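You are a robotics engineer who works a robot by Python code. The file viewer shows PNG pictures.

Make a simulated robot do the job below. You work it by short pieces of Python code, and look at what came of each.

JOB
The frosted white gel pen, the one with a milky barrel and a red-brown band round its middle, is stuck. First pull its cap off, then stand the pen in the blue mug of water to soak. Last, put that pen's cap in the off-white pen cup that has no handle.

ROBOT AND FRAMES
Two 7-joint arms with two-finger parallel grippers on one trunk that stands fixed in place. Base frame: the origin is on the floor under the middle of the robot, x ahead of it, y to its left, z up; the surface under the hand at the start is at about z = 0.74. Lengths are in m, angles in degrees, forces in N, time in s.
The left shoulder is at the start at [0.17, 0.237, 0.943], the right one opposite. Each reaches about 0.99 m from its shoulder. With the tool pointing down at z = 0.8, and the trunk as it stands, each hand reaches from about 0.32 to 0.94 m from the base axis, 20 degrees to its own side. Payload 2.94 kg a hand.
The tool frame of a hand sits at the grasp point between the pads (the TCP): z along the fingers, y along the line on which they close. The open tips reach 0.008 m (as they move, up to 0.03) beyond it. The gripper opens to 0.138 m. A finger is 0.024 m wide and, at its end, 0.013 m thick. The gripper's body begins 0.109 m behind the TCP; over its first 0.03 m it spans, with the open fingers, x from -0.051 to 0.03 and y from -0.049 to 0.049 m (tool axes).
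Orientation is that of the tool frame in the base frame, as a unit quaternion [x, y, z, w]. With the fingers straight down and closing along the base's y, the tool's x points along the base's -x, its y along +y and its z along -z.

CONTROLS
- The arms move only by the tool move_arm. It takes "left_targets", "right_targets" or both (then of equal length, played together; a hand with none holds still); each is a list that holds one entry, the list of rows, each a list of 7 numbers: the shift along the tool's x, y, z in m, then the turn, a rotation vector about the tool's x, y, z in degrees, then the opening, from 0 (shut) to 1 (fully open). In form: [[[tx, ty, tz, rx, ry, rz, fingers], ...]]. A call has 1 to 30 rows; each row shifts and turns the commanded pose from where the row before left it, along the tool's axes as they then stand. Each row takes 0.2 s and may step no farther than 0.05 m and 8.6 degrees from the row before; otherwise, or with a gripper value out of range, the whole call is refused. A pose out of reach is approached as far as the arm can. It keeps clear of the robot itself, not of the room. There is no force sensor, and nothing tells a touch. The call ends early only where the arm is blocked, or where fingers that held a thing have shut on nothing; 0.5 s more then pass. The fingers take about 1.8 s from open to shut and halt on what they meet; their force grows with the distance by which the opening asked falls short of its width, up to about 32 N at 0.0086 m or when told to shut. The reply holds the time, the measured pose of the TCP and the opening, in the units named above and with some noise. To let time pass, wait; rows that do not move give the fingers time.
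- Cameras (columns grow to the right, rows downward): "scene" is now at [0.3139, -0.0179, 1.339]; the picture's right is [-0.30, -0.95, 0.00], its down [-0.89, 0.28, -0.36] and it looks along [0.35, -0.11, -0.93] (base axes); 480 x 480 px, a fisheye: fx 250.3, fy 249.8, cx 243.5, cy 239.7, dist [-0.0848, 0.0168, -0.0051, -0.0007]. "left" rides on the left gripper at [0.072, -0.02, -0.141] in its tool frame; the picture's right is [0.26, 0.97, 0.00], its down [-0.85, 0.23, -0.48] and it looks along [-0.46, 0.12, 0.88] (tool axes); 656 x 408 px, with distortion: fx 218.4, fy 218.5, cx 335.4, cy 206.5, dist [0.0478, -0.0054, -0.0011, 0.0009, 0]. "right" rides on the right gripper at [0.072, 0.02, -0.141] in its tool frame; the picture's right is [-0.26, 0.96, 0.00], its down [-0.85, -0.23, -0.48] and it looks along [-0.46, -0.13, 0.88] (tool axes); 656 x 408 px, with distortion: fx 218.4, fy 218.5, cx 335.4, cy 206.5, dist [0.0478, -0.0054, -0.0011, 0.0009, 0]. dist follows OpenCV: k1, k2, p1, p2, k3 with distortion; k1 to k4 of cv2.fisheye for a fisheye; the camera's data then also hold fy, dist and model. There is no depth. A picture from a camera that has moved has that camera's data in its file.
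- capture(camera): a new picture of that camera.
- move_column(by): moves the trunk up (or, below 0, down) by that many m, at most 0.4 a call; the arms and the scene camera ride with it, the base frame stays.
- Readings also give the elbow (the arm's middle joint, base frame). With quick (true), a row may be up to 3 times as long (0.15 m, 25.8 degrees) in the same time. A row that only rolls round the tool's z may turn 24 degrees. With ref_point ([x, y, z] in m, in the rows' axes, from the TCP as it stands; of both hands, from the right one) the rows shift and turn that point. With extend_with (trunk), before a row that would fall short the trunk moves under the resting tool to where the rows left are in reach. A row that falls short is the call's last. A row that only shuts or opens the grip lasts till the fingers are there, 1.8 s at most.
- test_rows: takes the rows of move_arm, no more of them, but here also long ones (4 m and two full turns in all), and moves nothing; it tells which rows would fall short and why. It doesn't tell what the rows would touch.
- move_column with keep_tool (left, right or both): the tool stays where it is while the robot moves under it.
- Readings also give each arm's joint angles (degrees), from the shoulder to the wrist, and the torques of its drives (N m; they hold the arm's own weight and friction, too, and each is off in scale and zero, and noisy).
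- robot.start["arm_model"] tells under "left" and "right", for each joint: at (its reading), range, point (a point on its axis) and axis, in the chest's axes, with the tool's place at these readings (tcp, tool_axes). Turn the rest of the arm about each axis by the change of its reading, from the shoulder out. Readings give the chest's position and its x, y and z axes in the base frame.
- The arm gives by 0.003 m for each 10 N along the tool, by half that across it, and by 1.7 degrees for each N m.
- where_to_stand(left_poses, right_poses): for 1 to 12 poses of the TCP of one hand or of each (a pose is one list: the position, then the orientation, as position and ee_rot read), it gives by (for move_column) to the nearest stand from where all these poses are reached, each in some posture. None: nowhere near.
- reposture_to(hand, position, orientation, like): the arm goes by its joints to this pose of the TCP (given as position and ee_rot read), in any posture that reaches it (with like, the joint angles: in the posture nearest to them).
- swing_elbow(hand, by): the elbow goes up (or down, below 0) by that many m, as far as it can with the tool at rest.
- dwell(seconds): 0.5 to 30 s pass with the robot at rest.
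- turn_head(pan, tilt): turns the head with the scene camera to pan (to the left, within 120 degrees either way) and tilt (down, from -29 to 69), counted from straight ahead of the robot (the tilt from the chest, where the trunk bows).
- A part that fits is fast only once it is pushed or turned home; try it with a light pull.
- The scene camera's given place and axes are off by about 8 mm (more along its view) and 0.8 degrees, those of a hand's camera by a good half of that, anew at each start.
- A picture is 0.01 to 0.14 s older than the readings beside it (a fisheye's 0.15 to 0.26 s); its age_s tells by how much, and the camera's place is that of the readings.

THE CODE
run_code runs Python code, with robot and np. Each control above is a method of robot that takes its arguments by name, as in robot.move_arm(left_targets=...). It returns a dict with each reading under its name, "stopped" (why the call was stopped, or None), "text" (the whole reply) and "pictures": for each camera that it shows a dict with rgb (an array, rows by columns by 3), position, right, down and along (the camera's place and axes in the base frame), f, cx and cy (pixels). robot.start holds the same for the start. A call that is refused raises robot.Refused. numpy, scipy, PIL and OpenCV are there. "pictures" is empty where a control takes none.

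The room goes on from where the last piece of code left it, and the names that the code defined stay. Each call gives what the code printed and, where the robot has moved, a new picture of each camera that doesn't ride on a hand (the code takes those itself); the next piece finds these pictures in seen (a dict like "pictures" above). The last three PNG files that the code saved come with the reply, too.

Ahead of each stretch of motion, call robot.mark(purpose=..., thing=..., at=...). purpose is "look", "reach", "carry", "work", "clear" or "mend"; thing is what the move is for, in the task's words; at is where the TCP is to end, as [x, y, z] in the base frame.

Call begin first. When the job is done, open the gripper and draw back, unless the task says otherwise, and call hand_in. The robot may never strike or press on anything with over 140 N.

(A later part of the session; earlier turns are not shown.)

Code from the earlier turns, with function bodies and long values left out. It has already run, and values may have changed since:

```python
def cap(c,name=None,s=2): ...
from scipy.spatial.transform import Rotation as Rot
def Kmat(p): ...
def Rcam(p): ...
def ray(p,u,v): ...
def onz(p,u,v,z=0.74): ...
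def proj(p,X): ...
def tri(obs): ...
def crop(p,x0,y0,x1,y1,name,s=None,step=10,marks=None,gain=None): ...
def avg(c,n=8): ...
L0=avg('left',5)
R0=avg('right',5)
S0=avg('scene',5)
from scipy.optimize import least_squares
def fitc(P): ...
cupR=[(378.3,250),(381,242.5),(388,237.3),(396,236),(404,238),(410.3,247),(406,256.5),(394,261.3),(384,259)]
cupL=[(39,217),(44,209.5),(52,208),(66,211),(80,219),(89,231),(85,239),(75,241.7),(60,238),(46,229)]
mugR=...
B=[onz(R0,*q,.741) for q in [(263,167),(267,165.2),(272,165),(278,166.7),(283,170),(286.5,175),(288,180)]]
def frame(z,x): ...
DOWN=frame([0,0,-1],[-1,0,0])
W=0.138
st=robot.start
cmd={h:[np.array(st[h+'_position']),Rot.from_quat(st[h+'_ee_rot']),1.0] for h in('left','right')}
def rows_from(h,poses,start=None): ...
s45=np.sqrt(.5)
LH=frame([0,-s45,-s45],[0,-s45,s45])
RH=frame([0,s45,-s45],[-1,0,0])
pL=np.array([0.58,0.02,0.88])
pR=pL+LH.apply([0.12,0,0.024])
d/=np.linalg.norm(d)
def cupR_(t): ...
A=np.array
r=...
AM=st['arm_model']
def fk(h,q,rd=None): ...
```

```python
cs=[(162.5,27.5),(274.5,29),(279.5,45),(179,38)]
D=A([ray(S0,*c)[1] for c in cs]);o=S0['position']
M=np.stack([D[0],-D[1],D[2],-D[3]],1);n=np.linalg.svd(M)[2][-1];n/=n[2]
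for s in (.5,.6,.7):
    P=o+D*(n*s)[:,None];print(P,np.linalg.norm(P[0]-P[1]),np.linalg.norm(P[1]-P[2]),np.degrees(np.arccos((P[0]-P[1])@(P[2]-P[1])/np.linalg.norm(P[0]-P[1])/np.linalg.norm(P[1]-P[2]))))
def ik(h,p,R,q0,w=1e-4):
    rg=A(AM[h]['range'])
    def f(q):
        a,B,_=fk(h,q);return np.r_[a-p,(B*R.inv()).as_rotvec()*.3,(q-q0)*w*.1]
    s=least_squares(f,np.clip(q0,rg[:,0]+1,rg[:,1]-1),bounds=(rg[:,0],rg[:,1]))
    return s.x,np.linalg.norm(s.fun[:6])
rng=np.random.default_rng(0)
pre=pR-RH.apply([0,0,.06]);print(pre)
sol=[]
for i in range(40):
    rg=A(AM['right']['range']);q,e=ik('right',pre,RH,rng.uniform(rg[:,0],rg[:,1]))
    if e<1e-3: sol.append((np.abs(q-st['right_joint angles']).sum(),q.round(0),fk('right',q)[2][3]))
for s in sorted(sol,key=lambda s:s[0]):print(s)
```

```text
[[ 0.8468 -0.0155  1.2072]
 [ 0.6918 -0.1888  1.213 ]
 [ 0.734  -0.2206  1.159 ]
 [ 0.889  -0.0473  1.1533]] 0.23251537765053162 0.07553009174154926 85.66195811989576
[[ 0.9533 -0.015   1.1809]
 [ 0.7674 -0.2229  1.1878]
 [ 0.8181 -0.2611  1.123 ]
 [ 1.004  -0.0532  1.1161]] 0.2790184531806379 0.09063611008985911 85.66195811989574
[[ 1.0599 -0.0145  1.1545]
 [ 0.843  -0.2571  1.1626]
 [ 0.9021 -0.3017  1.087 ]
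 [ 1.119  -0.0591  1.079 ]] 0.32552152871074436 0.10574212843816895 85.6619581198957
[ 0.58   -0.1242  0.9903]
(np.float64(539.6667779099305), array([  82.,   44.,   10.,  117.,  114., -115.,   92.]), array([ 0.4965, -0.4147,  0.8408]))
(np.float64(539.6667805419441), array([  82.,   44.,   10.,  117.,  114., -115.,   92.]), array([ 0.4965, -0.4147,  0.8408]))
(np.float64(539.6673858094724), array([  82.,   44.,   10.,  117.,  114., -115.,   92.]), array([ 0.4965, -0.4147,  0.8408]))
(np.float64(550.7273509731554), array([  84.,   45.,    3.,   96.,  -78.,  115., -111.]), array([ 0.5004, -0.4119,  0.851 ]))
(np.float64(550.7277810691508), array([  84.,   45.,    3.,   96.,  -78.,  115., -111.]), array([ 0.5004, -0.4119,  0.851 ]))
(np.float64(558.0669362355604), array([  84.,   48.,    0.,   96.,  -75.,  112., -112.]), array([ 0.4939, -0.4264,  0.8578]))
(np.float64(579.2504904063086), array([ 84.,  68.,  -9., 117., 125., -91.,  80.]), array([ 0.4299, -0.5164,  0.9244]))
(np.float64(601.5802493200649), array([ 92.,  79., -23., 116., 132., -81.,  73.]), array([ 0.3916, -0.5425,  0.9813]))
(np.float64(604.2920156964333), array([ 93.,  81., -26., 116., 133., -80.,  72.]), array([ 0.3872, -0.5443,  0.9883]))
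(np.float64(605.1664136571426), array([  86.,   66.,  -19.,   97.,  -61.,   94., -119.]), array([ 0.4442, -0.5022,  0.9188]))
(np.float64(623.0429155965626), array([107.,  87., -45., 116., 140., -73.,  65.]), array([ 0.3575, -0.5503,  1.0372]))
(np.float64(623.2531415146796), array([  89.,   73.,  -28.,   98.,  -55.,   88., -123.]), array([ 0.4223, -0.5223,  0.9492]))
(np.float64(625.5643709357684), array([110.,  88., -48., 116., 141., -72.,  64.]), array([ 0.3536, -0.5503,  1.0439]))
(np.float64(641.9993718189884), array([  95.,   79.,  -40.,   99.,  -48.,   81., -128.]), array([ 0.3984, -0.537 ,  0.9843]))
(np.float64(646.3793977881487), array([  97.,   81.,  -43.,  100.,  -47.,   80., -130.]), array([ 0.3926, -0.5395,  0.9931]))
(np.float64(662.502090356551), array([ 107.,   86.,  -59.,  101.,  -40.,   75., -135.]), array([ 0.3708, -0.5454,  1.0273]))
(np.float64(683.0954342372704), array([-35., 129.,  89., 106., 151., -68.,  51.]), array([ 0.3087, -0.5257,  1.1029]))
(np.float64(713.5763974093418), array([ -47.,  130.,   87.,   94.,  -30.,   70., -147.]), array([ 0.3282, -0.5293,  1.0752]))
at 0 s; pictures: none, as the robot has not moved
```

```python
from scipy.spatial.transform import Slerp
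def sim(h,poses,q,n=8):
    q=A(q,float);p,R,_=fk(h,q);out=[]
    for P,Q,_ in poses:
        sl=Slerp([0,1],Rot.concatenate([R,Q]))
        for s in np.linspace(0,1,n+1)[1:]:
            q,e=ik(h,p+(P-p)*s,sl(s),q)
        p,R=P,Q;print('   ',h,q.round(0),round(e,4),'elbow',fk(h,q)[2][3])
def hand_frames(az,tilt):
    a=np.radians(az);t=np.radians(tilt);h=A([np.cos(a),np.sin(a),0]);up=A([0,0,1.])
    LH=frame(h*np.cos(t)-up*np.sin(t),up);RH=frame(-LH.apply([1,0,0]),[-1,0,0]);return LH,RH
for pL,az,tilt in [(A([.62,-.2,.86]),-60,0),(A([.62,-.15,.84]),-65,15),(A([.62,-.12,.83]),-70,25),(A([.62,-.1,.83]),-90,25)]:
    LH,RH=hand_frames(az,tilt);pR=pL+LH.apply([0.095,0,0.024]);print(pL,az,tilt,pR)
    Q=cupR_(45);pc=A([0.86,-0.286,0.825])-Q.apply([0,0,.024])
    LP=[(A([.615,.265,.772]),DOWN,.2),(A([.615,.265,.83]),DOWN,.2),(pL,LH,.2),(pc+[0,0,.06],Q,.2),(pc,Q,.2)]
    RP=[(pR-RH.apply([0,0,.05]),RH,.3),(pR,RH,.3),(pR-RH.apply([0,0,.06]),RH,.3),(A([.646,-.537,1.0]),DOWN,.3),(A([.646,-.537,.88]),DOWN,.3)]
    print(robot.test_rows(left_targets=[rows_from('left',LP)])['text']);print(robot.test_rows(right_targets=[rows_from('right',RP)])['text'])
    sim('left',LP,st['left_joint angles'],4);sim('right',RP,st['right_joint angles'],4)
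```

```text
[ 0.62 -0.2   0.86] -60 0 [ 0.632  -0.2208  0.955 ]
every row is in reach
every row is in reach
    left [ 119.   83.  -91.  103.  -73.   85. -137.] 0.0 elbow [0.3879 0.5275 1.047 ]
    left [ 123.   83.  -89.  100.  -70.   92. -138.] 0.0 elbow [0.3837 0.5235 1.0639]
    left [ 90.  43. -81. 121. -26. -38. -79.] 0.0 elbow [0.5175 0.3719 0.846 ]
    left [ 131.   18.  -86.   64.   81.  -53. -133.] 0.0 elbow [0.5174 0.1404 1.0527]
    left [ 127.   18.  -89.   68.   75.  -49. -127.] 0.0 elbow [0.5274 0.1476 1.0249]
    right [153. -13.  97.  99.  59. 113. 119.] 0.0 elbow [0.4009 0.0077 1.1117]
    right [150. -17.  99. 106.  62. 109. 117.] 0.0 elbow [0.4021 0.0229 1.085 ]
    right [153. -13.  97.  98.  58. 114. 119.] 0.0 elbow [0.4007 0.0043 1.1169]
    right [145.  26.  96.  76.  58. 104. 103.] 0.0 elbow [ 0.4795 -0.2362  1.1569]
    right [138.  21. 103.  91.  64.  93.  98.] 0.0 elbow [ 0.5073 -0.2079  1.1078]
[ 0.62 -0.15  0.84] -65 15 [ 0.6402 -0.1933  0.9256]
every row is in reach
every row is in reach
    left [ 119.   83.  -91.  103.  -73.   85. -137.] 0.0 elbow [0.3879 0.5275 1.047 ]
    left [ 123.   83.  -89.  100.  -70.   92. -138.] 0.0 elbow [0.3837 0.5235 1.0639]
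    left [ 113.   57. -100.  124.  -20.  -25.  -64.] 0.0 elbow [0.5015 0.4149 0.9936]
    left [ 140.   17. -102.   64.   96.  -42. -133.] 0.0 elbow [0.494  0.1264 1.0992]
    left [ 137.   17. -106.   69.   89.  -37. -125.] 0.0 elbow [0.5036 0.1282 1.0794]
    right [155.  -5. 111.  96.  60. 115. 123.] 0.0 elbow [ 0.4146 -0.0314  1.1421]
    right [153. -10. 113. 102.  63. 111. 121.] 0.0 elbow [ 0.4125 -0.0089  1.1185]
    right [156.  -4. 113.  94.  59. 114. 124.] 0.0 elbow [ 0.4108 -0.0387  1.1538]
    right [149.  28. 102.  75.  52. 100. 107.] 0.0 elbow [ 0.4625 -0.2398  1.1796]
    right [143.  23. 109.  91.  58.  87. 101.] 0.0 elbow [ 0.4901 -0.2146  1.1395]
[ 0.62 -0.12  0.83] -70 25 [ 0.6412 -0.1782  0.906 ]
every row is in reach
every row is in reach
    left [ 119.   83.  -91.  103.  -73.   85. -137.] 0.0 elbow [0.3879 0.5275 1.047 ]
    left [ 123.   83.  -89.  100.  -70.   92. -138.] 0.0 elbow [0.3837 0.5235 1.0639]
    left [104.  60. -73. 114. -99.  23.  16.] 0.0 elbow [0.4902 0.4414 0.9665]
    left [127.  15. -74.  38. -92.  57.  18.] 0.0 elbow [0.5192 0.1246 1.0305]
    left [123.  15. -77.  43. -95.  53.  22.] 0.0 elbow [0.5283 0.1343 1.0037]
    right [156.   0. 120.  97.  61. 114. 122.] 0.0 elbow [ 0.4217 -0.0591  1.1592]
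    right [155.  -5. 122. 103.  64. 111. 121.] 0.0 elbow [ 0.4185 -0.0334  1.139 ]
    right [156.   1. 119.  95.  61. 115. 123.] 0.0 elbow [ 0.4219 -0.0649  1.1636]
    right [150.  28. 103.  75.  51.  99. 107.] 0.0 elbow [ 0.4586 -0.2412  1.1843]
    right [144.  23. 110.  91.  57.  86. 102.] 0.0 elbow [ 0.486  -0.2169  1.1462]
[ 0.62 -0.1   0.83] -90 25 [ 0.62   -0.1619  0.906 ]
every row is in reach
every row is in reach
    left [ 119.   83.  -91.  103.  -73.   85. -137.] 0.0 elbow [0.3879 0.5275 1.047 ]
    left [ 123.   83.  -89.  100.  -70.   92. -138.] 0.0 elbow [0.3837 0.5235 1.0639]
    left [105.  63. -87. 107. -26.  24. -69.] 0.0 elbow [0.4818 0.4537 0.9688]
    left [ 152.    9. -147.   50.   -2.   31.   -6.] 0.0 elbow [0.4521 0.0784 1.1345]
    left [ 149.    8. -147.   54.   -3.   24.   -5.] 0.0 elbow [0.4622 0.076  1.1164]
    right [157.  -8. 113. 111.  67. 115. 116.] 0.0 elbow [ 0.3989 -0.0128  1.1408]
    right [155. -13. 117. 116.  72. 112. 116.] 0.0 elbow [0.3971 0.0094 1.1144]
    right [158.  -7. 114. 110.  66. 114. 117.] 0.0 elbow [ 0.3954 -0.0195  1.1521]
    right [147.  27.  99.  76.  54. 101. 105.] 0.0 elbow [ 0.4696 -0.2379  1.1706]
    right [141.  22. 106.  91.  60.  89.  99.] 0.0 elbow [ 0.4973 -0.2113  1.1269]
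at 0 s; pictures: scene
```

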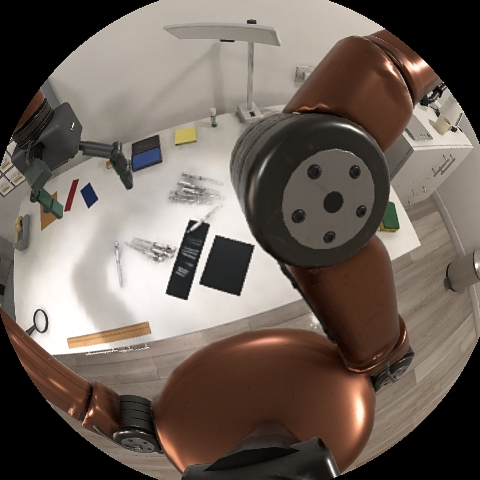

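```python
def ease(n,a=0.3):
    t=np.linspace(0,1,n+1)[1:];v=1/(1-a)
    return np.where(t<a,v*t*t/(2*a),np.where(t>1-a,1-v*(1-t)**2/(2*a),v*(t-a/2)))
def bez(C,s):
    C=[A(c,float) for c in C]
    while len(C)>1: C=[a*(1-s)+b*s for a,b in zip(C[:-1],C[1:])]
    return C[0]
def path(h,P,Q=None,g=None,via=(),n=None,gr=(0,1),rr=(0,1),vmax=.042,wmax=7.5,start=None):
    p,R,g0=start or cmd[h];Q=R if Q is None else Q;g=g0 if g is None else g
    ss=np.linspace(0,1,200);pts=A([bez([p,*via,P],s) for s in ss]);L=np.r_[0,np.cumsum(np.linalg.norm(np.diff(pts,axis=0),axis=1))]+ss*1e-9
    ang=np.degrees((R.inv()*Q).magnitude())
    n=n or int(np.ceil(max(L[-1]/vmax,ang/wmax/(rr[1]-rr[0]),1)/0.7))
    sl=Slerp([0,1],Rot.concatenate([R,Q]));out=[]
    for i,e in enumerate(ease(n)):
        s=np.interp(e*L[-1],L,ss);t=(i+1)/n
        out.append((bez([p,*via,P],s),sl(np.clip((e-rr[0])/(rr[1]-rr[0]),0,1)),g0+(g-g0)*np.clip((t-gr[0])/(gr[1]-gr[0]),0,1)))
    return out
last=st
def go(left=None,right=None,test=False):
    global last
    kw={}
    if left: kw['left_targets']=[rows_from('left',left)]
    if right: kw['right_targets']=[rows_from('right',right)]
    if test: print(robot.test_rows(**kw)['text']);return
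    r=robot.move_arm(**kw);last=r
    for h,P in(('left',left),('right',right)):
        if P:
            cmd[h]=list(P[-1])
            print(h,'cmd',cmd[h][0],'meas',r[h+'_position'],'rot err',(cmd[h][1].inv()*Rot.from_quat(r[h+'_ee_rot'])).as_rotvec(degrees=True),'w',r[h+'_gripper_width'],'\n  q',r[h+'_joint angles'],'tau',r[h+'_joint torques'],'elbow',r[h+'_elbow'])
    print('stopped',r['stopped'],'t',r['clock'])
    if r['stopped']:print(r['text'])
    return r
robot.mark(purpose='reach',thing="the frosted white gel pen's cap",at=[0.613,0.265,0.772])
r=go(left=path('left',A([.613,.265,.812]),DOWN,0.026/W,via=[A([.613,.265,.93])],gr=(0,.8)))
print(r['text'])
L1=avg('left',6);S1=avg('scene',4)
crop(L1,0,0,656,408,'a',s=2,step=50);crop(L1,270,60,420,240,'b');crop(S1,60,180,180,300,'c')
```

```text
left cmd [0.613 0.265 0.812] meas [0.6146, 0.2649, 0.8113] rot err [0.     0.     0.1146] w 0.0254 
  q [123.0, 83.3, -90.3, 100.8, -70.3, 89.7, -137.6] tau [17.29, 0.39, 12.22, -2.64, 1.29, -0.02, -0.15] elbow [0.3804, 0.5227, 1.0601]
stopped None t 2.5
clock: 2.5
left_position: [0.6146, 0.2649, 0.8113]
left_ee_rot: [0.001, 1.0, 0.0, 0.0]
left_gripper_width: 0.0254
left_joint angles: [123.0, 83.3, -90.3, 100.8, -70.3, 89.7, -137.6]
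left_joint torques: [17.29, 0.39, 12.22, -2.64, 1.29, -0.02, -0.15]
left_elbow: [0.3804, 0.5227, 1.0601]
right_position: [0.5656, -0.3545, 1.1148]
right_ee_rot: [-0.001, 1.0, 0.001, 0.0]
right_gripper_width: 0.138
right_joint angles: [160.6, 5.2, 90.5, 88.9, 44.5, 115.3, 106.2]
right_joint torques: [16.79, 2.53, -6.44, -4.5, 1.03, 0.06, 0.09]
right_elbow: [0.3951, -0.0896, 1.2031]
left joints allow a turn about the tool's z of: [30.0, -310.0]
trunk travel left (down, up): [-0.09, 0.644]
chest position: [0.1262, -0.0002, 0.9178]
chest axes: [[0.936, 0.0, -0.3521], [0.0, 1.0, -0.0002], [0.3521, 0.0002, 0.936]]
head pan, tilt: [-17.4, 68.8]
at 2 s; pictures: scene, a.png, b.png, c.png
```

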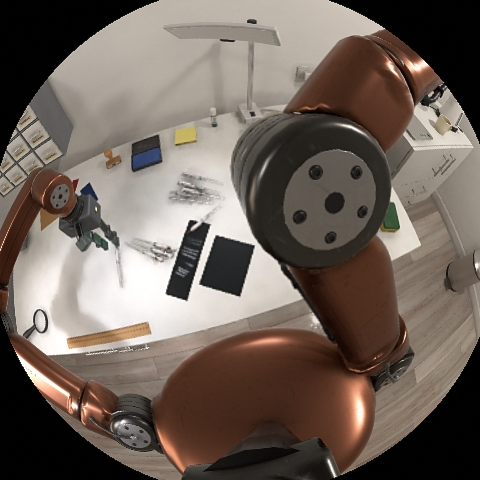

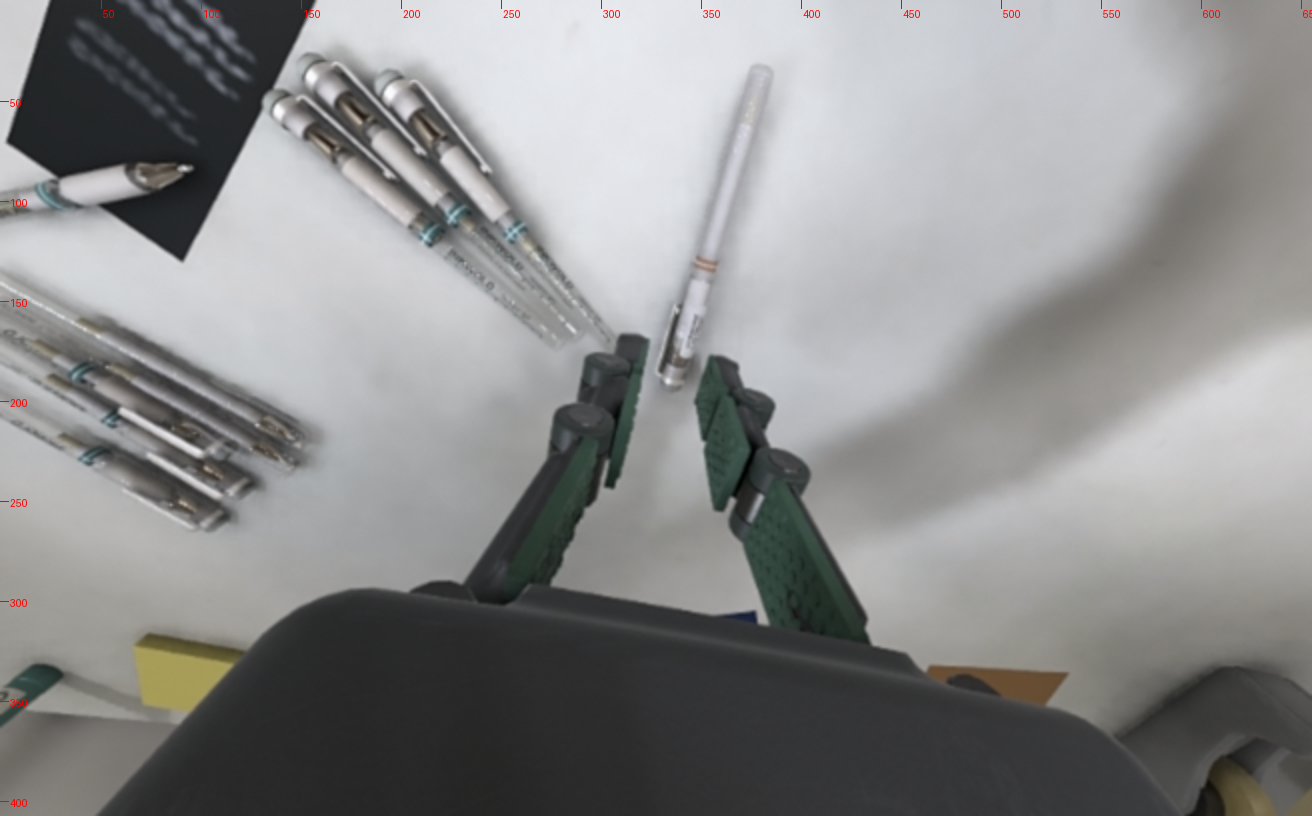

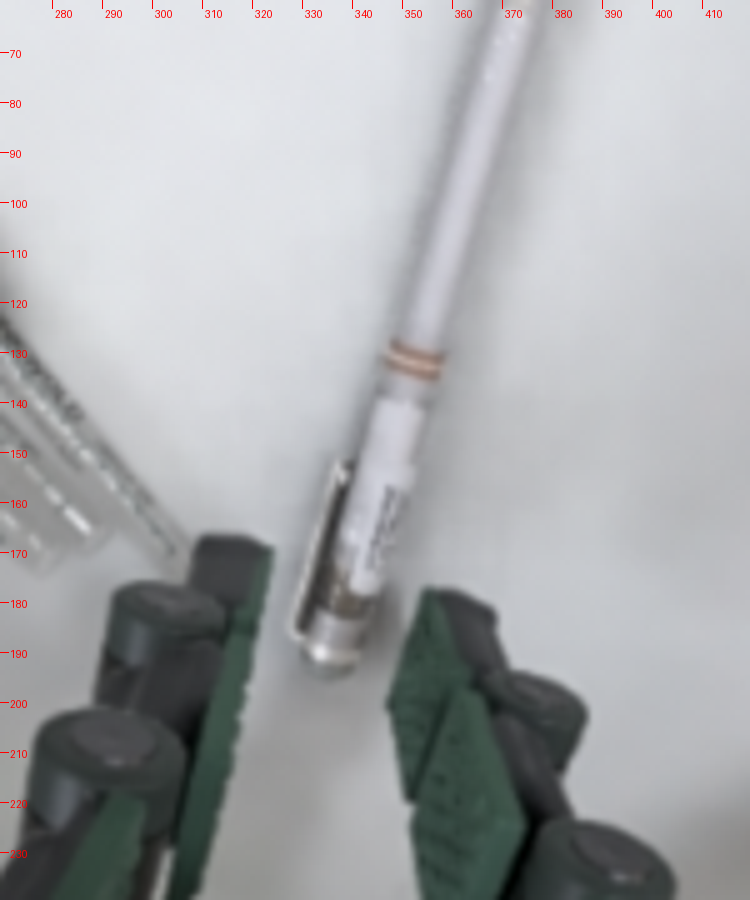

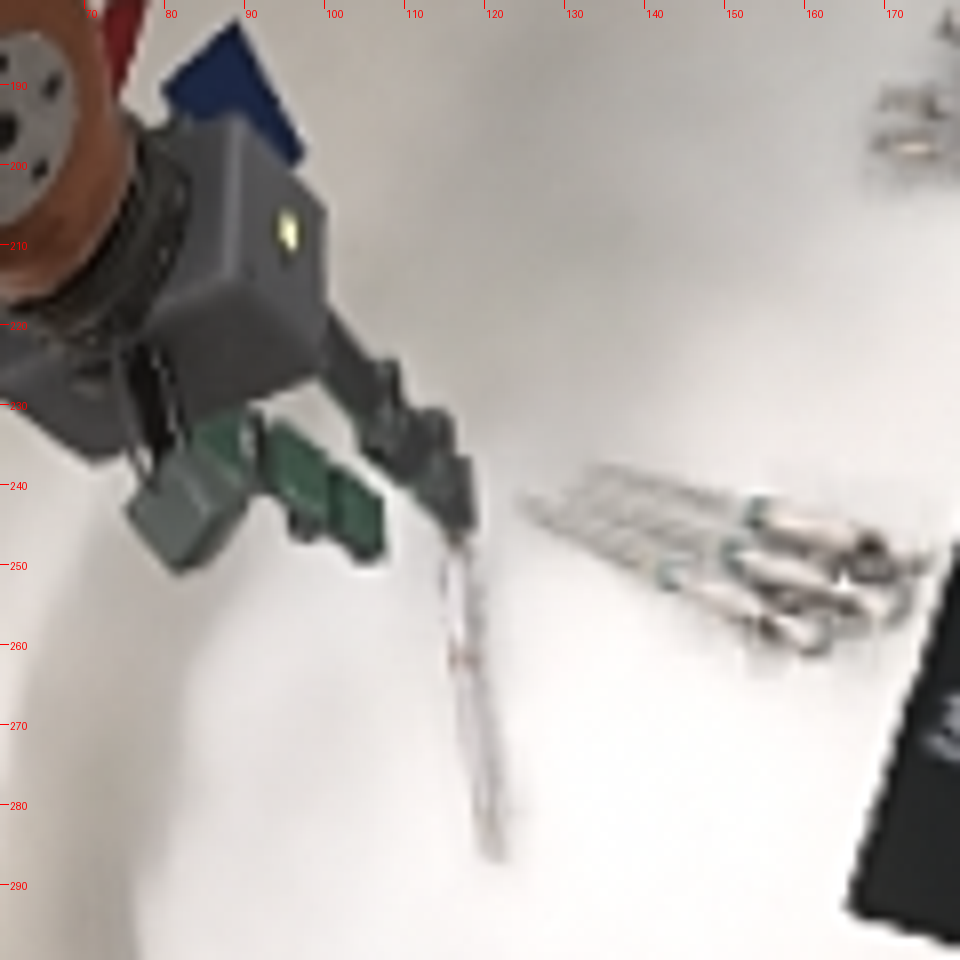

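```python
crop(L1,295,120,385,230,'a',step=5);crop(L1,350,20,410,80,'b',step=5,gain=(120,230))
for n,a,b in [('tail',(393.5,110),(380.5,32)),('band',(380.2,147.3),(352.3,131.5)),('captop',(369.5,176),(335,194.5)),('card',(266,147.3),(91,130)),('card2',(242,125.3),(3.3,71))]:
    print(n,onz(L1,*b,.746),tri([(L0,*a),(L1,*b)]))
for n,b in [('clip a',(338,152)),('clip b',(328.5,186)),('cap l',(330.5,189)),('cap r',(341.8,191)),('band l',(346.7,130)),('band r',(358.2,133)),('nb',(306,173))]: print(n,onz(L1,*b,.746))
def toolcam(p,r,h):
    R=Rot.from_quat(r[h+'_ee_rot']).inv();q=dict(p);q['position']=R.apply(A(p['position'])-r[h+'_position'])
    for k in('right','down','along'):q[k]=R.apply(p[k])
    return q
rr=robot.capture(camera='left');print(rr['text'])
TL=toolcam(rr['pictures']['left'],rr if 'left_position' in rr else last,'left');print(TL['position'],TL['along'])
def onax(p,u,v,ax,val):
    o,d=ray(p,u,v);return o+d*(val-o[ax])/d[ax]
for b in [(324,169.5),(354.5,177),(347,200.5),(350.5,219.5),(363,195)]: print(b,onax(TL,*b,0,.012),onax(TL,*b,0,-.012),onax(TL,*b,1,.0127))
print('open');
for b in [(246,159),(245,187),(425.5,203.5),(412.5,226.5)]: print(b,onax(TL,*b,2,.008))
```

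```text
tail [0.5006 0.2682 0.746 ] (array([0.4998, 0.268 , 0.7385]), [0.0012, 0.0012])
band [0.5718 0.2689 0.746 ] (array([0.575 , 0.271 , 0.7269]), [0.0005, 0.0005])
captop [0.6364 0.2701 0.746 ] (array([0.6437, 0.2714, 0.7277]), [0.0013, 0.0013])
card [0.6328 0.0493 0.746 ] (array([0.6392, 0.0346, 0.7306]), [0.0004, 0.0004])
card2 [ 0.6034 -0.0007  0.746 ] (array([ 0.6071, -0.0157,  0.7334]), [0.0, 0.0])
clip a [0.5928 0.2614 0.746 ]
clip b [0.6288 0.2612 0.746 ]
cap l [0.6315 0.264  0.746 ]
cap r [0.6307 0.2759 0.746 ]
band l [0.5719 0.2637 0.746 ]
band r [0.5716 0.2745 0.746 ]
nb [0.6212 0.2363 0.746 ]
taken
[ 0.0727 -0.0197 -0.1414] [-0.4598  0.1241  0.8794]
(324, 169.5) [ 0.012  -0.0134  0.035 ] [-0.012  -0.0108  0.1048] [-0.2357  0.0127  0.7554]
(354.5, 177) [0.012  0.0136 0.0361] [-0.012   0.0268  0.1064] [0.0136 0.0127 0.0314]
(347, 200.5) [ 0.012   0.0045 -0.0132] [-0.012   0.0141  0.0375] [-0.0084  0.0127  0.0299]
(350.5, 219.5) [ 0.012   0.0055 -0.0365] [-0.012   0.0155  0.0051] [-0.0054  0.0127 -0.0064]
(363, 195) [0.012  0.0174 0.0023] [-0.012   0.0321  0.0591] [ 0.0196  0.0127 -0.0158]
open
(246, 159) [ 0.0142 -0.068   0.008 ]
(245, 187) [-0.0072 -0.0672  0.008 ]
(425.5, 203.5) [0.0152 0.0672 0.008 ]
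(412.5, 226.5) [-0.0068  0.0666  0.008 ]
at 2 s; pictures: a.png, b.png
```

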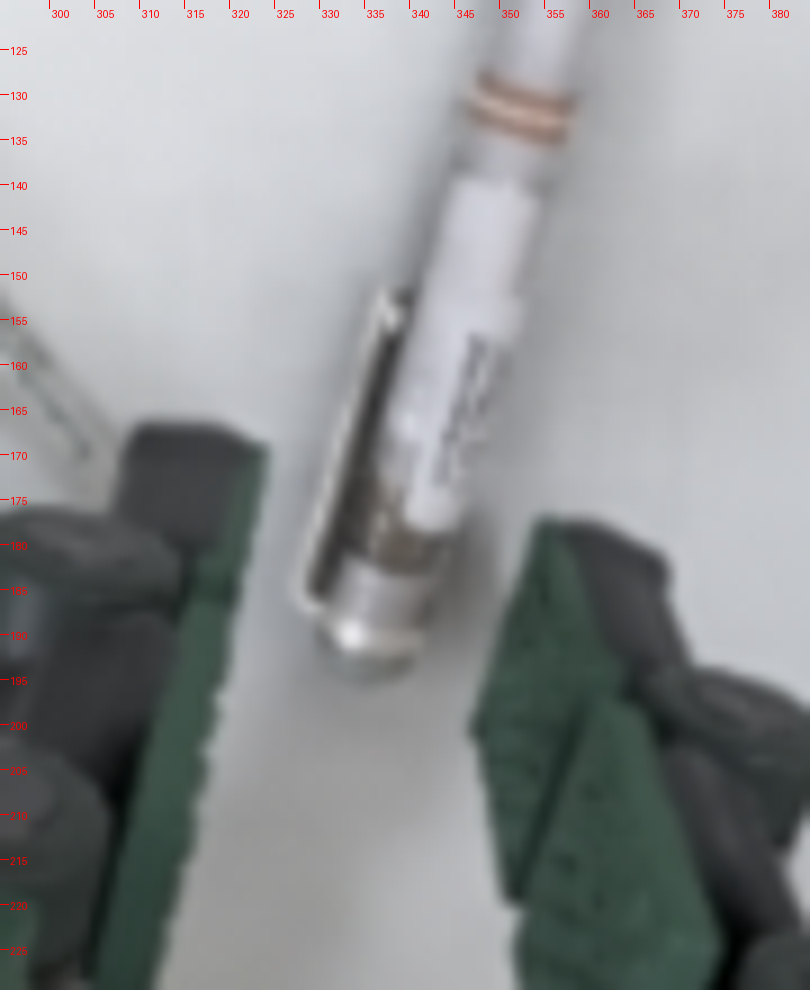

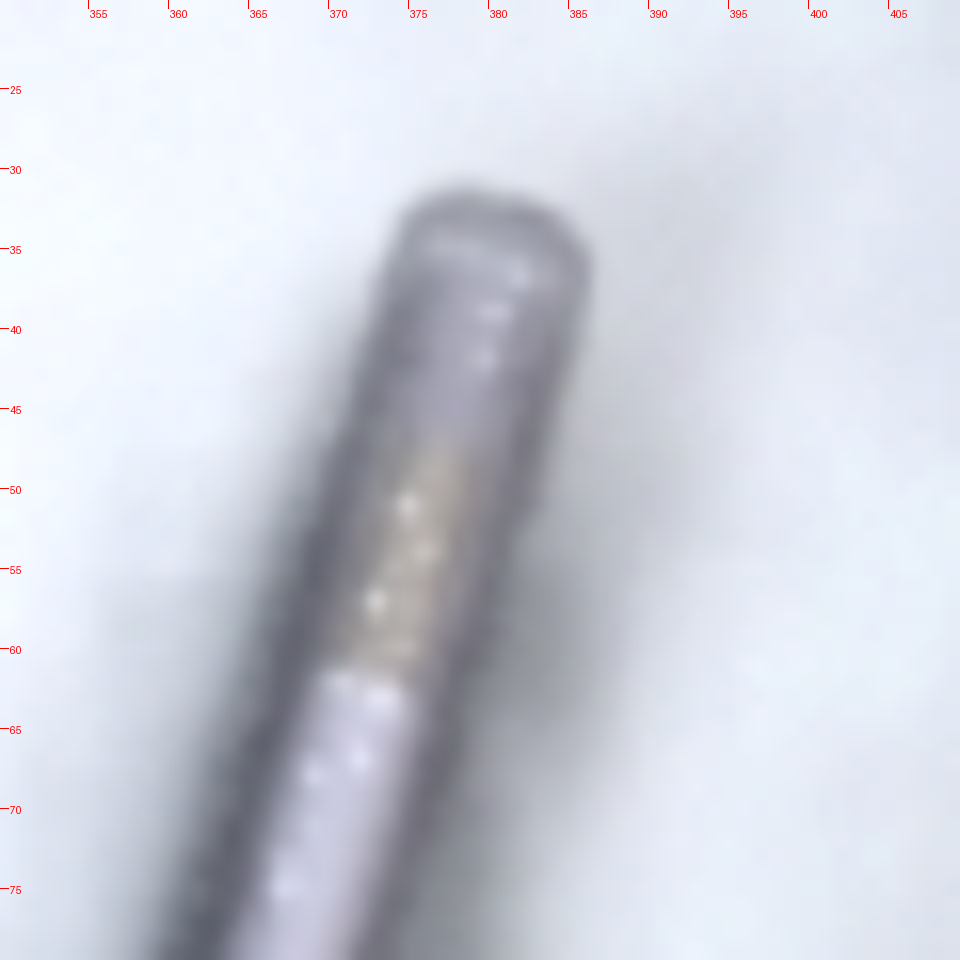

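```python
from scipy.ndimage import map_coordinates
def gray(p): return np.mean(A(p['rgb'],float),2)
def edgepts(p,a,b,f0=.1,f1=.9,w=4,n=12,G=None):
    G=gray(p) if G is None else G;out=[]
    for s in np.linspace(f0,f1,n):
        c,c2=proj(p,[a+(b-a)*s,a+(b-a)*(s+.01)]);t=(c2-c)/np.linalg.norm(c2-c);nn=A([-t[1],t[0]])
        if not(8<c[0]<G.shape[1]-8 and 8<c[1]<G.shape[0]-8):continue
        ok=True
        for ww in (w,2.5):
            u=np.linspace(-ww,ww,41);v=map_coordinates(G,[c[1]+u*nn[1],c[0]+u*nn[0]],order=1)
            if abs(v[0]-v[-1])<60: ok=False;break
            f=(v-v[0])/(v[-1]-v[0]);c=c+nn*(ww-2*ww*np.mean(f))
        if ok: out.append(c)
    return out
z0=.738
strip=[onz(L0,*q,z0) for q in [(266.3,147.3),(242,125.3),(315.3,30.5),(340,62.7)]]
card=[onz(L0,*q,z0) for q in [(239,105),(186.7,52)]]+[onz(S0,239.5,295.3,z0),onz(L0,287.7,45.7,z0)]
views=[('L',L0,st),('L',L1,last),('R',R0,st),('S',S0,st),('S',S1,last)]
V0=A(strip+card)[:,:2];E=[(0,1),(1,2),(2,3),(3,0),(4,5),(5,6),(6,7),(7,4)]
obs=[]
for vi,(c,p,_) in enumerate(views):
    for (i,j) in E:
        a=np.r_[V0[i],z0];b=np.r_[V0[j],z0]
        for q in edgepts(p,a,b,w=7 if vi==1 else 4): obs.append((vi,i,j,Rcam(p).T@ray(p,*q)[1]))
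print(len(obs),np.bincount([o[0] for o in obs]))
def corr(p,x):
    q=dict(p);R=Rcam(p);q['position']=A(p['position'])+R@x[:3];R2=R@Rot.from_rotvec(x[3:6]).as_matrix()
    q['right'],q['down'],q['along']=R2.T;return q
ix={'L':0,'R':6,'S':12}
TR=toolcam(R0,st,'right');TL=toolcam(L1,last,'left');TL0=toolcam(L0,st,'left')
penobs=[[(0,393.3,110),(1,380.5,31.7),(3,121.3,287)],[(0,380.2,147.3),(1,352.3,131.5),(3,117.6,261.3),(4,117.6,261.7)],[(0,369.5,176),(1,335,194.5),(3,115.5,240.3)]]
def res(x):
    z=x[18];V=x[19:35].reshape(-1,2);cs=[corr(p,x[ix[c]:ix[c]+6]) for c,p,_ in views];Rs=[Rcam(c) for c in cs];r=[]
    for vi,i,j,dc in obs:
        o=cs[vi]['position'];n=np.cross(np.r_[V[i],z]-o,np.r_[V[j],z]-o);r.append(n@(Rs[vi]@dc)/np.linalg.norm(n)*220/.6)
    for k,po in enumerate(penobs):
        X=np.r_[x[35+2*k:37+2*k],z+.007]
        for vi,u,v in po:r+=list((proj(cs[vi],X)[0]-[u,v])/.5)
    hw=x[41];zt=x[42];zo=x[43];yo=x[44]
    t=corr(TL,x[:6]);t0=corr(TL0,x[:6]);tr=corr(TR,x[6:12])
    for X,q in [((hw,-.0127-yo,zt),(324.3,169.3)),((hw,.0127+yo,zt),(354.2,177)),((-hw,.0127+yo,zt),(346.8,200))]:r+=list((proj(t,X)[0]-q)/.6)
    for X,q in [((hw,-.069-yo,zo),(246.3,158.7)),((-hw,-.069-yo,zo),(245,187.3)),((hw,.069+yo,zo),(425.3,203.3)),((-hw,.069+yo,zo),(412,226.5))]:r+=list((proj(t0,X)[0]-q)/.6)
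    for X,q in [((hw,.069+yo,zo),(426.5,165.3)),((-hw,.069+yo,zo),(429,194.5)),((hw,-.069-yo,zo),(243,213))]:r+=list((proj(tr,X)[0]-q)/.8)
    r+=list(x[:18]/np.r_[[.003,.003,.005,.006,.006,.006]*2,[.006,.006,.009,.01,.01,.01]])
    r+=[(hw-.011)/.001,(zt-.0295)/.0007,(zo-.008)/.0005,yo/.0005,(z-.74)/.01]
    return A(r)
x0=np.r_[np.zeros(18),z0,V0.ravel(),.5,.268,.572,.269,.637,.27,.011,.03,.008,0]
s=least_squares(res,x0,loss='soft_l1',x_scale=.001);x=s.x;sd=np.sqrt(np.diag(np.linalg.inv(s.jac.T@s.jac)))
print(x[:18].reshape(3,6),'\nz',x[18],sd[18],'\npen',x[35:41],'\nfing',x[41:],np.median(np.abs(s.fun)),s.fun[-63:].round(1))
CAL={'left':x[:6],'right':x[6:12],'scene':x[12:18]}
L1c=corr(L1,CAL['left'])
for n,b in [('clip a',(337,152)),('clip b',(327.5,186)),('cap l',(330.5,189)),('cap r',(341.8,191)),('band l',(346.7,130)),('band r',(358.2,133)),('nb',(307,172))]: print(n,onz(L1c,*b,x[18]+.006))
print(onz(corr(L0,CAL['left']),358.5,167.5,x[18]+.005))
```

```text
340 [84 12 56 94 94]
[[-0.0018  0.0043 -0.0051  0.0004  0.0078  0.0053]
 [-0.0003 -0.0021  0.0022 -0.0029  0.0001  0.0079]
 [-0.0009  0.0014 -0.0107  0.0014  0.0001 -0.0036]] 
z 0.7389041016895834 0.0015380606362249039 
pen [0.5003 0.2695 0.5741 0.2703 0.6405 0.2711] 
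fing [0.0114 0.0283 0.0085 0.0004] 0.12019242743448899 [ 0.3 -0.9 -0.   0.2  0.3 -0.5 -0.4 -0.  -0.   0.3  0.1  1.  -0.1  0.5
  0.5  0.8 -0.5 -0.2 -0.6  0.9 -0.  -0.6 -0.2 -0.7 -0.5 -0.6  0.9  0.5
 -0.6  0.4 -0.4  0.5  1.3  0.4  0.   0.1 -0.1 -0.3 -0.1 -0.1 -0.6  1.4
 -1.   0.1  1.3  0.9 -0.1 -0.7  0.4 -0.5  0.   1.3 -0.1  0.2 -1.2  0.1
  0.  -0.4  0.4 -1.7  1.   0.8 -0.1]
clip a [0.5962 0.2615 0.7449]
clip b [0.6334 0.2613 0.7449]
cap l [0.636  0.2652 0.7449]
cap r [0.6351 0.2775 0.7449]
band l [0.5742 0.2649 0.7449]
band r [0.5739 0.2761 0.7449]
nb [0.6238 0.2372 0.7449]
[0.6278 0.2407 0.7439]
at 2 s; pictures: none, as the robot has not moved
```

```python
robot.mark(purpose='reach',thing="the frosted white gel pen's cap",at=[0.611,0.270,0.7705])
P=path('left',A([.611,.270,.7705]),via=[A([.611,.270,.80]),A([.611,.270,.79])],n=5)
r=go(left=P)
L2=avg('left',4);crop(L2,280,100,400,230,'a',step=5)
```

```text
left cmd [0.611  0.27   0.7705] meas [0.6116, 0.2694, 0.7688] rot err [0.     0.     0.1146] w 0.0254 
  q [120.8, 84.1, -93.4, 103.4, -72.3, 84.5, -137.4] tau [16.93, 0.84, 12.03, -2.69, 1.29, 0.07, -0.21] elbow [0.3817, 0.5278, 1.0497]
stopped None t 4.0
at 4 s; pictures: scene, a.png
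```

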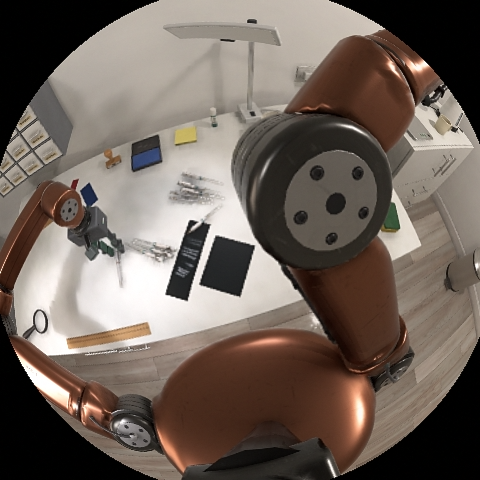

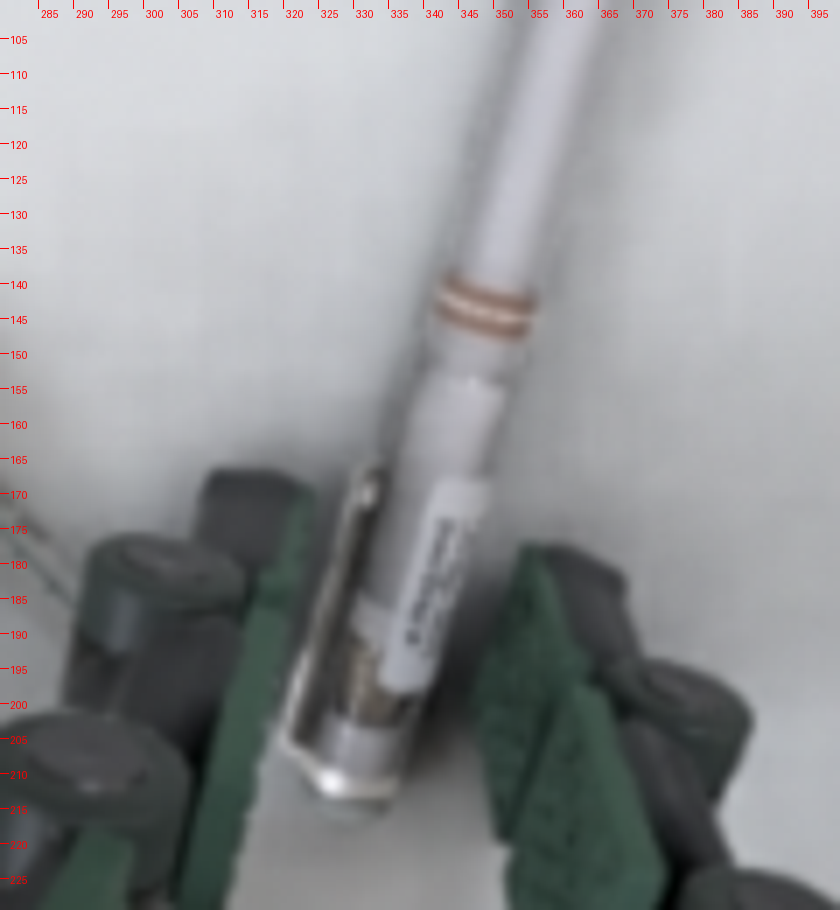

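```python
def grip(h,g,n=1): return [(cmd[h][0],cmd[h][1],g)]*n
r=go(left=grip('left',0.0))
L3=avg('left',4);crop(L3,280,100,400,230,'a',step=5);crop(L3,0,0,656,408,'b',s=2,step=50)
```

```text
left cmd [0.611  0.27   0.7705] meas [0.612, 0.2695, 0.7683] rot err [0.     0.     0.1146] w 0.0161 
  q [120.8, 84.0, -93.4, 103.3, -72.4, 84.5, -137.5] tau [17.76, 1.59, 12.11, -2.48, 1.31, -0.01, -0.2] elbow [0.3829, 0.529, 1.0516]
stopped None t 4.7
at 5 s; pictures: scene, a.png, b.png
```

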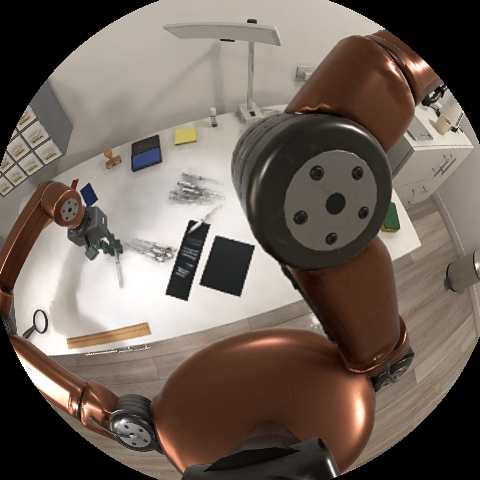

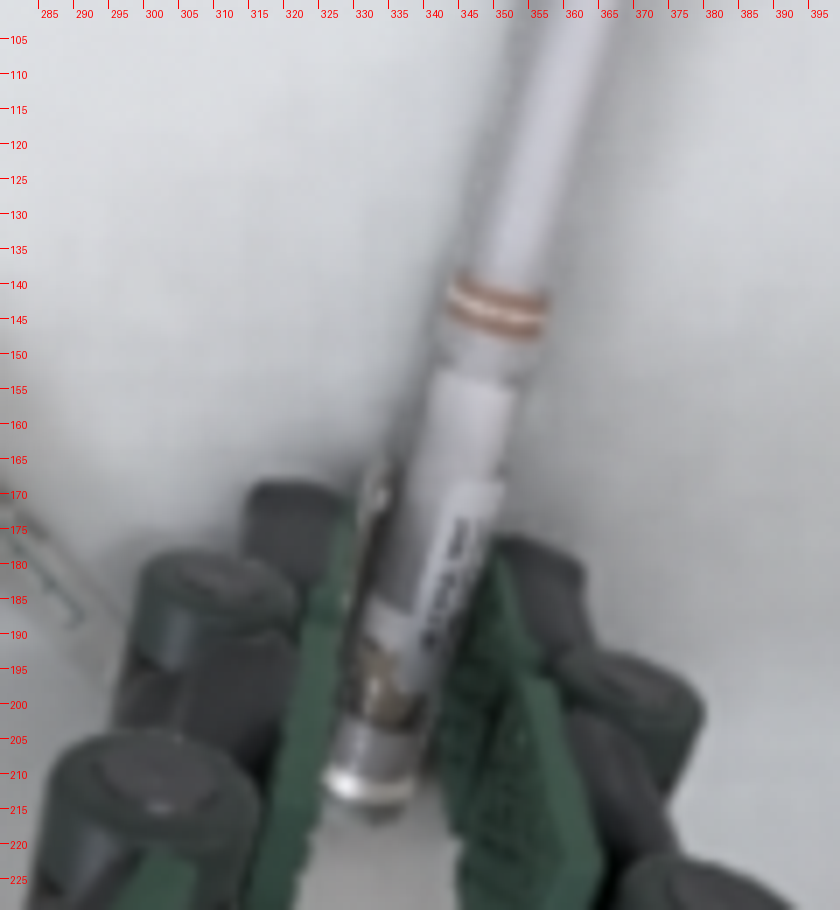

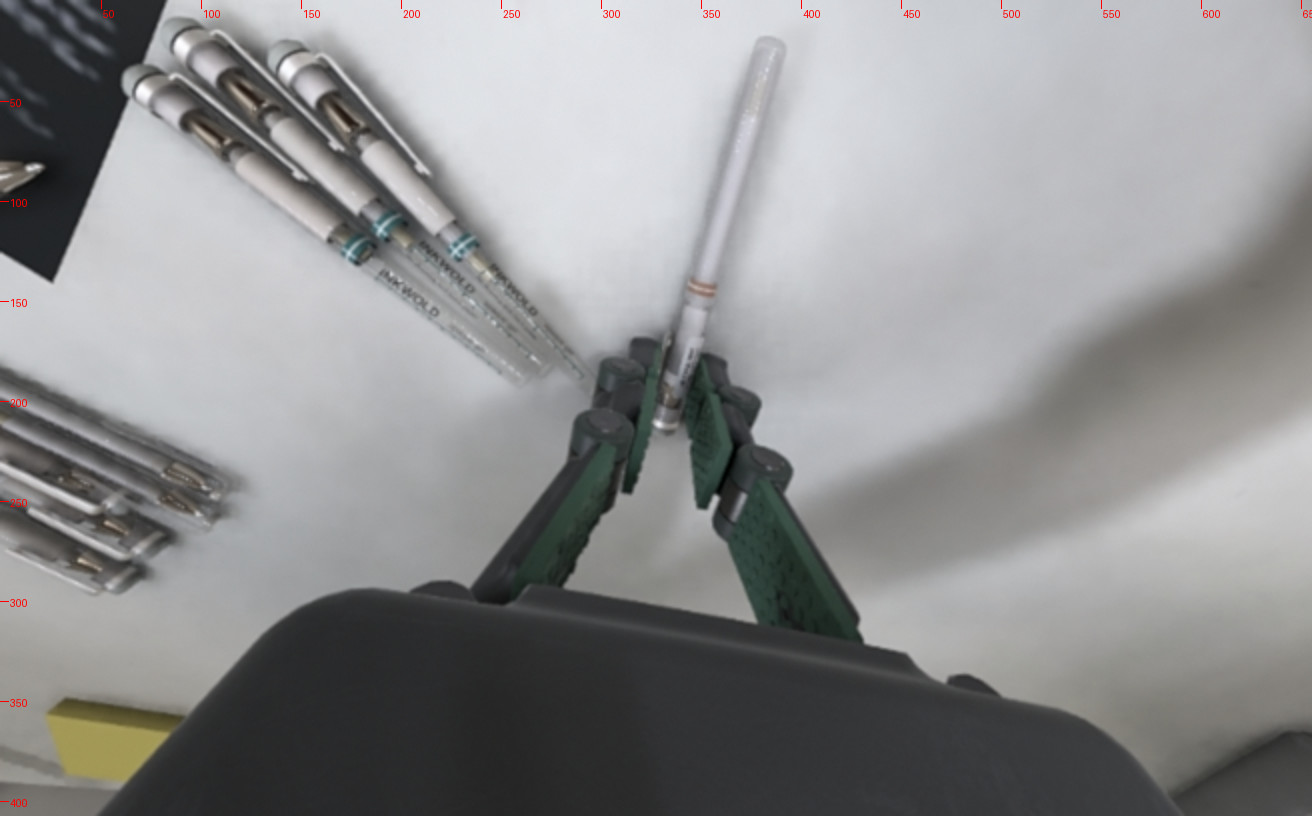

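```python
LH,RH=hand_frames(-70,25);pL=A([.62,-.15,.83])
robot.mark(purpose='carry',thing="the frosted white gel pen",at=list(map(float,pL)))
r=go(left=path('left',A([.611,.268,.81]),n=4))
L4=avg('left',4);crop(L4,280,100,400,230,'a',step=5);crop(L4,0,0,656,408,'b',s=2,step=50)
```

```text
left cmd [0.611 0.268 0.81 ] meas [0.6113, 0.2695, 0.8088] rot err [0.     0.1146 0.1146] w 0.0161 
  q [123.4, 84.1, -91.0, 101.6, -70.3, 89.3, -137.8] tau [17.84, 0.21, 12.33, -2.99, 1.34, 0.12, -0.19] elbow [0.3777, 0.5253, 1.0618]
stopped None t 6.0
at 6 s; pictures: scene, a.png, b.png
```

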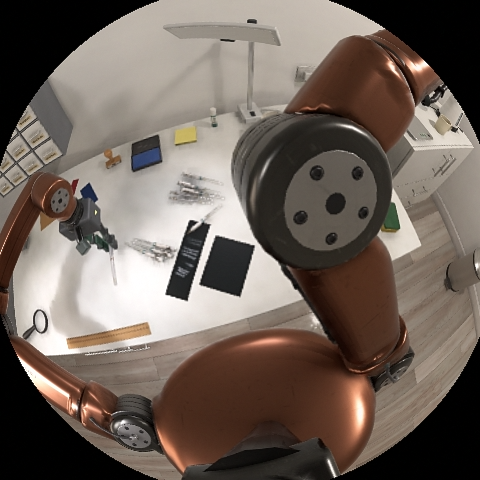

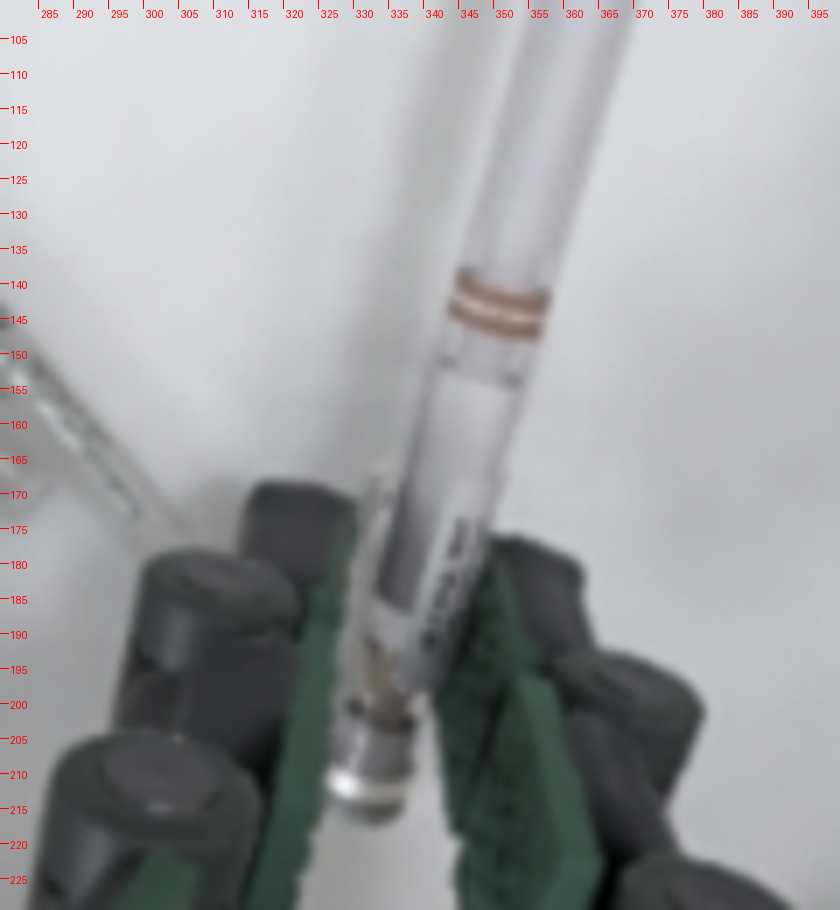

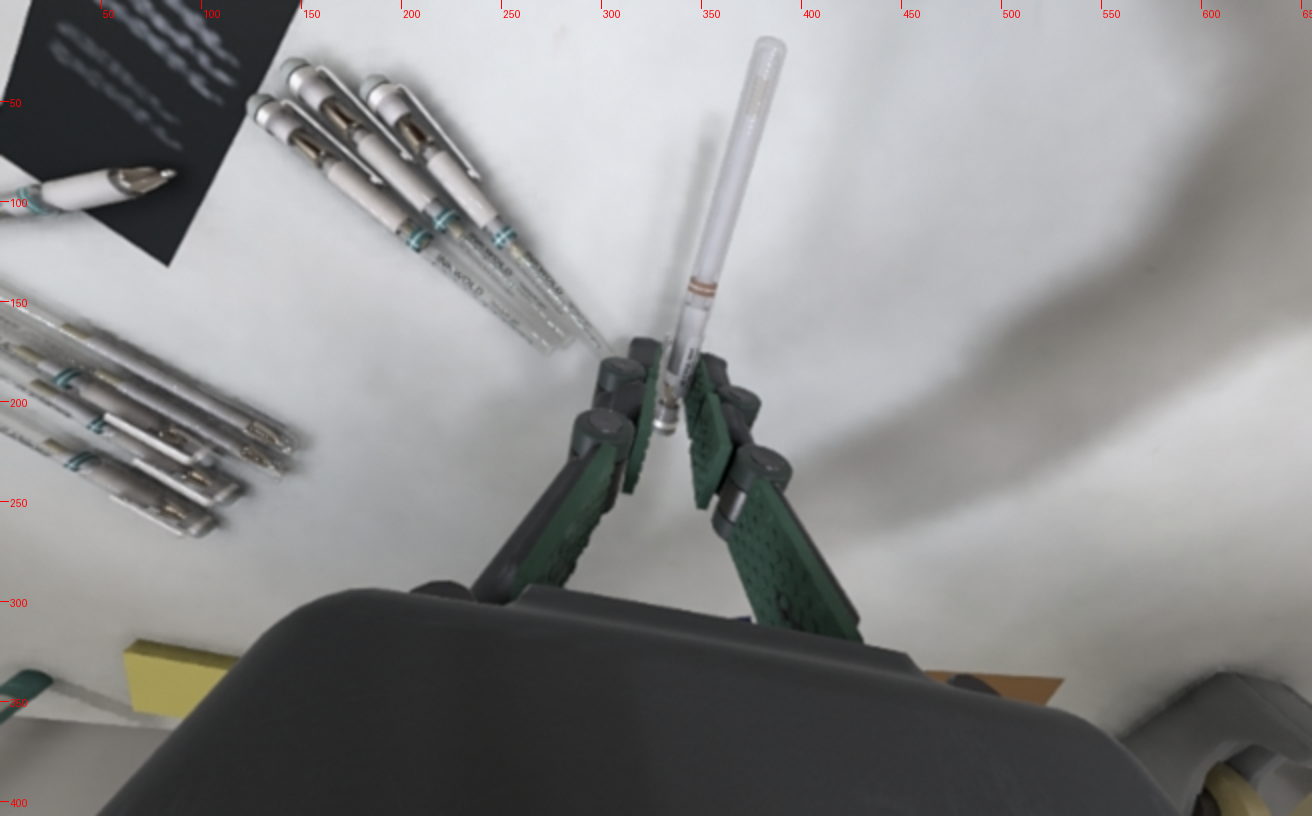

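```python
TLc=corr(TL,CAL['left']);TRc=corr(TR,CAL['right'])
for b in [(385,19),(350.7,143.5),(331.8,216.5)]:print(onax(TLc,*b,2,.023))
RH=frame(-LH.apply([1,0,0]),LH.apply([0,1,0]))
preR=pL+LH.apply([.158,.002,.023]);print(preR,RH.as_matrix())
PL=path('left',pL,LH,via=[A([.615,.2,.90]),A([.62,-.02,.85])]);n=len(PL)
PR=path('right',preR,RH,0.034/W,via=[preR-RH.apply([0,0,.06])],n=n,gr=(0.1,.8))
print(n)
for (p,R,g),(p2,R2,_) in list(zip(PL,PR))[::2]: print(p,p+R.apply([.111,0,.023]),p2)
go(PL,PR,test=True)
sim('left',PL[1::3],last['left_joint angles'],1);sim('right',PR[1::3],last['right_joint angles'],1)
```

```text
[ 0.1118 -0.0002  0.023 ]
[0.038  0.0014 0.023 ]
[-0.0288  0.004   0.023 ]
[ 0.6481 -0.233   0.9635] [[-0.9397 -0.31   -0.1445]
 [-0.342   0.8517  0.3971]
 [ 0.      0.4226 -0.9063]]
24
[0.6111 0.2669 0.8114] [0.5    0.266  0.7888] [ 0.5659 -0.3545  1.114 ]
[0.6116 0.2572 0.822 ] [0.5002 0.2494 0.8023] [ 0.5698 -0.3502  1.1098]
[0.6126 0.2339 0.8386] [0.5021 0.2125 0.8254] [ 0.5775 -0.3418  1.1013]
[0.6141 0.1936 0.8536] [0.5081 0.1533 0.8518] [ 0.5889 -0.3291  1.0884]
[0.6155 0.1426 0.861 ] [0.5202 0.0828 0.8746] [ 0.602  -0.314   1.0725]
[0.6168 0.0909 0.8616] [0.537  0.0163 0.8917] [ 0.6144 -0.2988  1.0559]
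[0.6179 0.0393 0.8581] [ 0.5574 -0.0445  0.9047] [ 0.6258 -0.2838  1.0386]
[ 0.6188 -0.0121  0.8519] [ 0.5804 -0.0989  0.9139] [ 0.636  -0.269   1.0203]
[ 0.6194 -0.0631  0.8442] [ 0.6043 -0.1465  0.9195] [ 0.644  -0.2546  1.0008]
[ 0.6198 -0.1057  0.8372] [ 0.624  -0.1815  0.9214] [ 0.6482 -0.2432  0.9832]
[ 0.62   -0.134   0.8325] [ 0.6365 -0.2025  0.9213] [ 0.6488 -0.2364  0.9707]
[ 0.62   -0.1482  0.8303] [ 0.6424 -0.2125  0.9209] [ 0.6482 -0.2334  0.9643]
every row is in reach
    left [ 123.   84.  -91.  101.  -69.   89. -136.] 0.0 elbow [0.3813 0.5258 1.0626]
    left [ 124.   81.  -90.   97.  -62.   90. -129.] 0.0 elbow [0.392  0.5163 1.0657]
    left [ 123.   78.  -90.   94.  -52.   84. -114.] 0.0 elbow [0.411  0.5012 1.0638]
    left [121.  75. -90.  97. -43.  71. -96.] 0.0 elbow [0.4257 0.4923 1.0533]
    left [118.  73. -90. 103. -39.  52. -79.] 0.0 elbow [0.4385 0.4852 1.0398]
    left [118.  68. -95. 110. -40.  27. -59.] 0.0 elbow [0.4578 0.4644 1.0359]
    left [ 126.   61. -108.  115.  -36.    2.  -47.] 0.0 elbow [0.4779 0.4194 1.0637]
    left [ 129.   56. -114.  117.  -31.  -10.  -43.] 0.0 elbow [0.4886 0.3882 1.0774]
    right [162.   6.  93.  89.  44. 114. 107.] 0.0 elbow [ 0.3911 -0.0887  1.21  ]
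    right [161.   5.  95.  89.  45. 115. 107.] 0.0 elbow [ 0.3951 -0.0881  1.2063]
    right [161.   5. 100.  89.  48. 115. 108.] 0.0 elbow [ 0.3977 -0.0885  1.2042]
    right [160.   6. 105.  90.  50. 115. 108.] 0.0 elbow [ 0.4028 -0.0897  1.2002]
    right [159.   6. 110.  90.  53. 115. 108.] 0.0 elbow [ 0.4104 -0.0907  1.1935]
    right [158.   6. 115.  91.  55. 114. 107.] 0.0 elbow [ 0.4174 -0.0918  1.1871]
    right [157.   5. 118.  92.  57. 114. 104.] 0.0 elbow [ 0.4241 -0.09    1.1788]
    right [157.   5. 119.  94.  58. 114. 103.] 0.0 elbow [ 0.4264 -0.0886  1.1754]
at 6 s; pictures: scene
```

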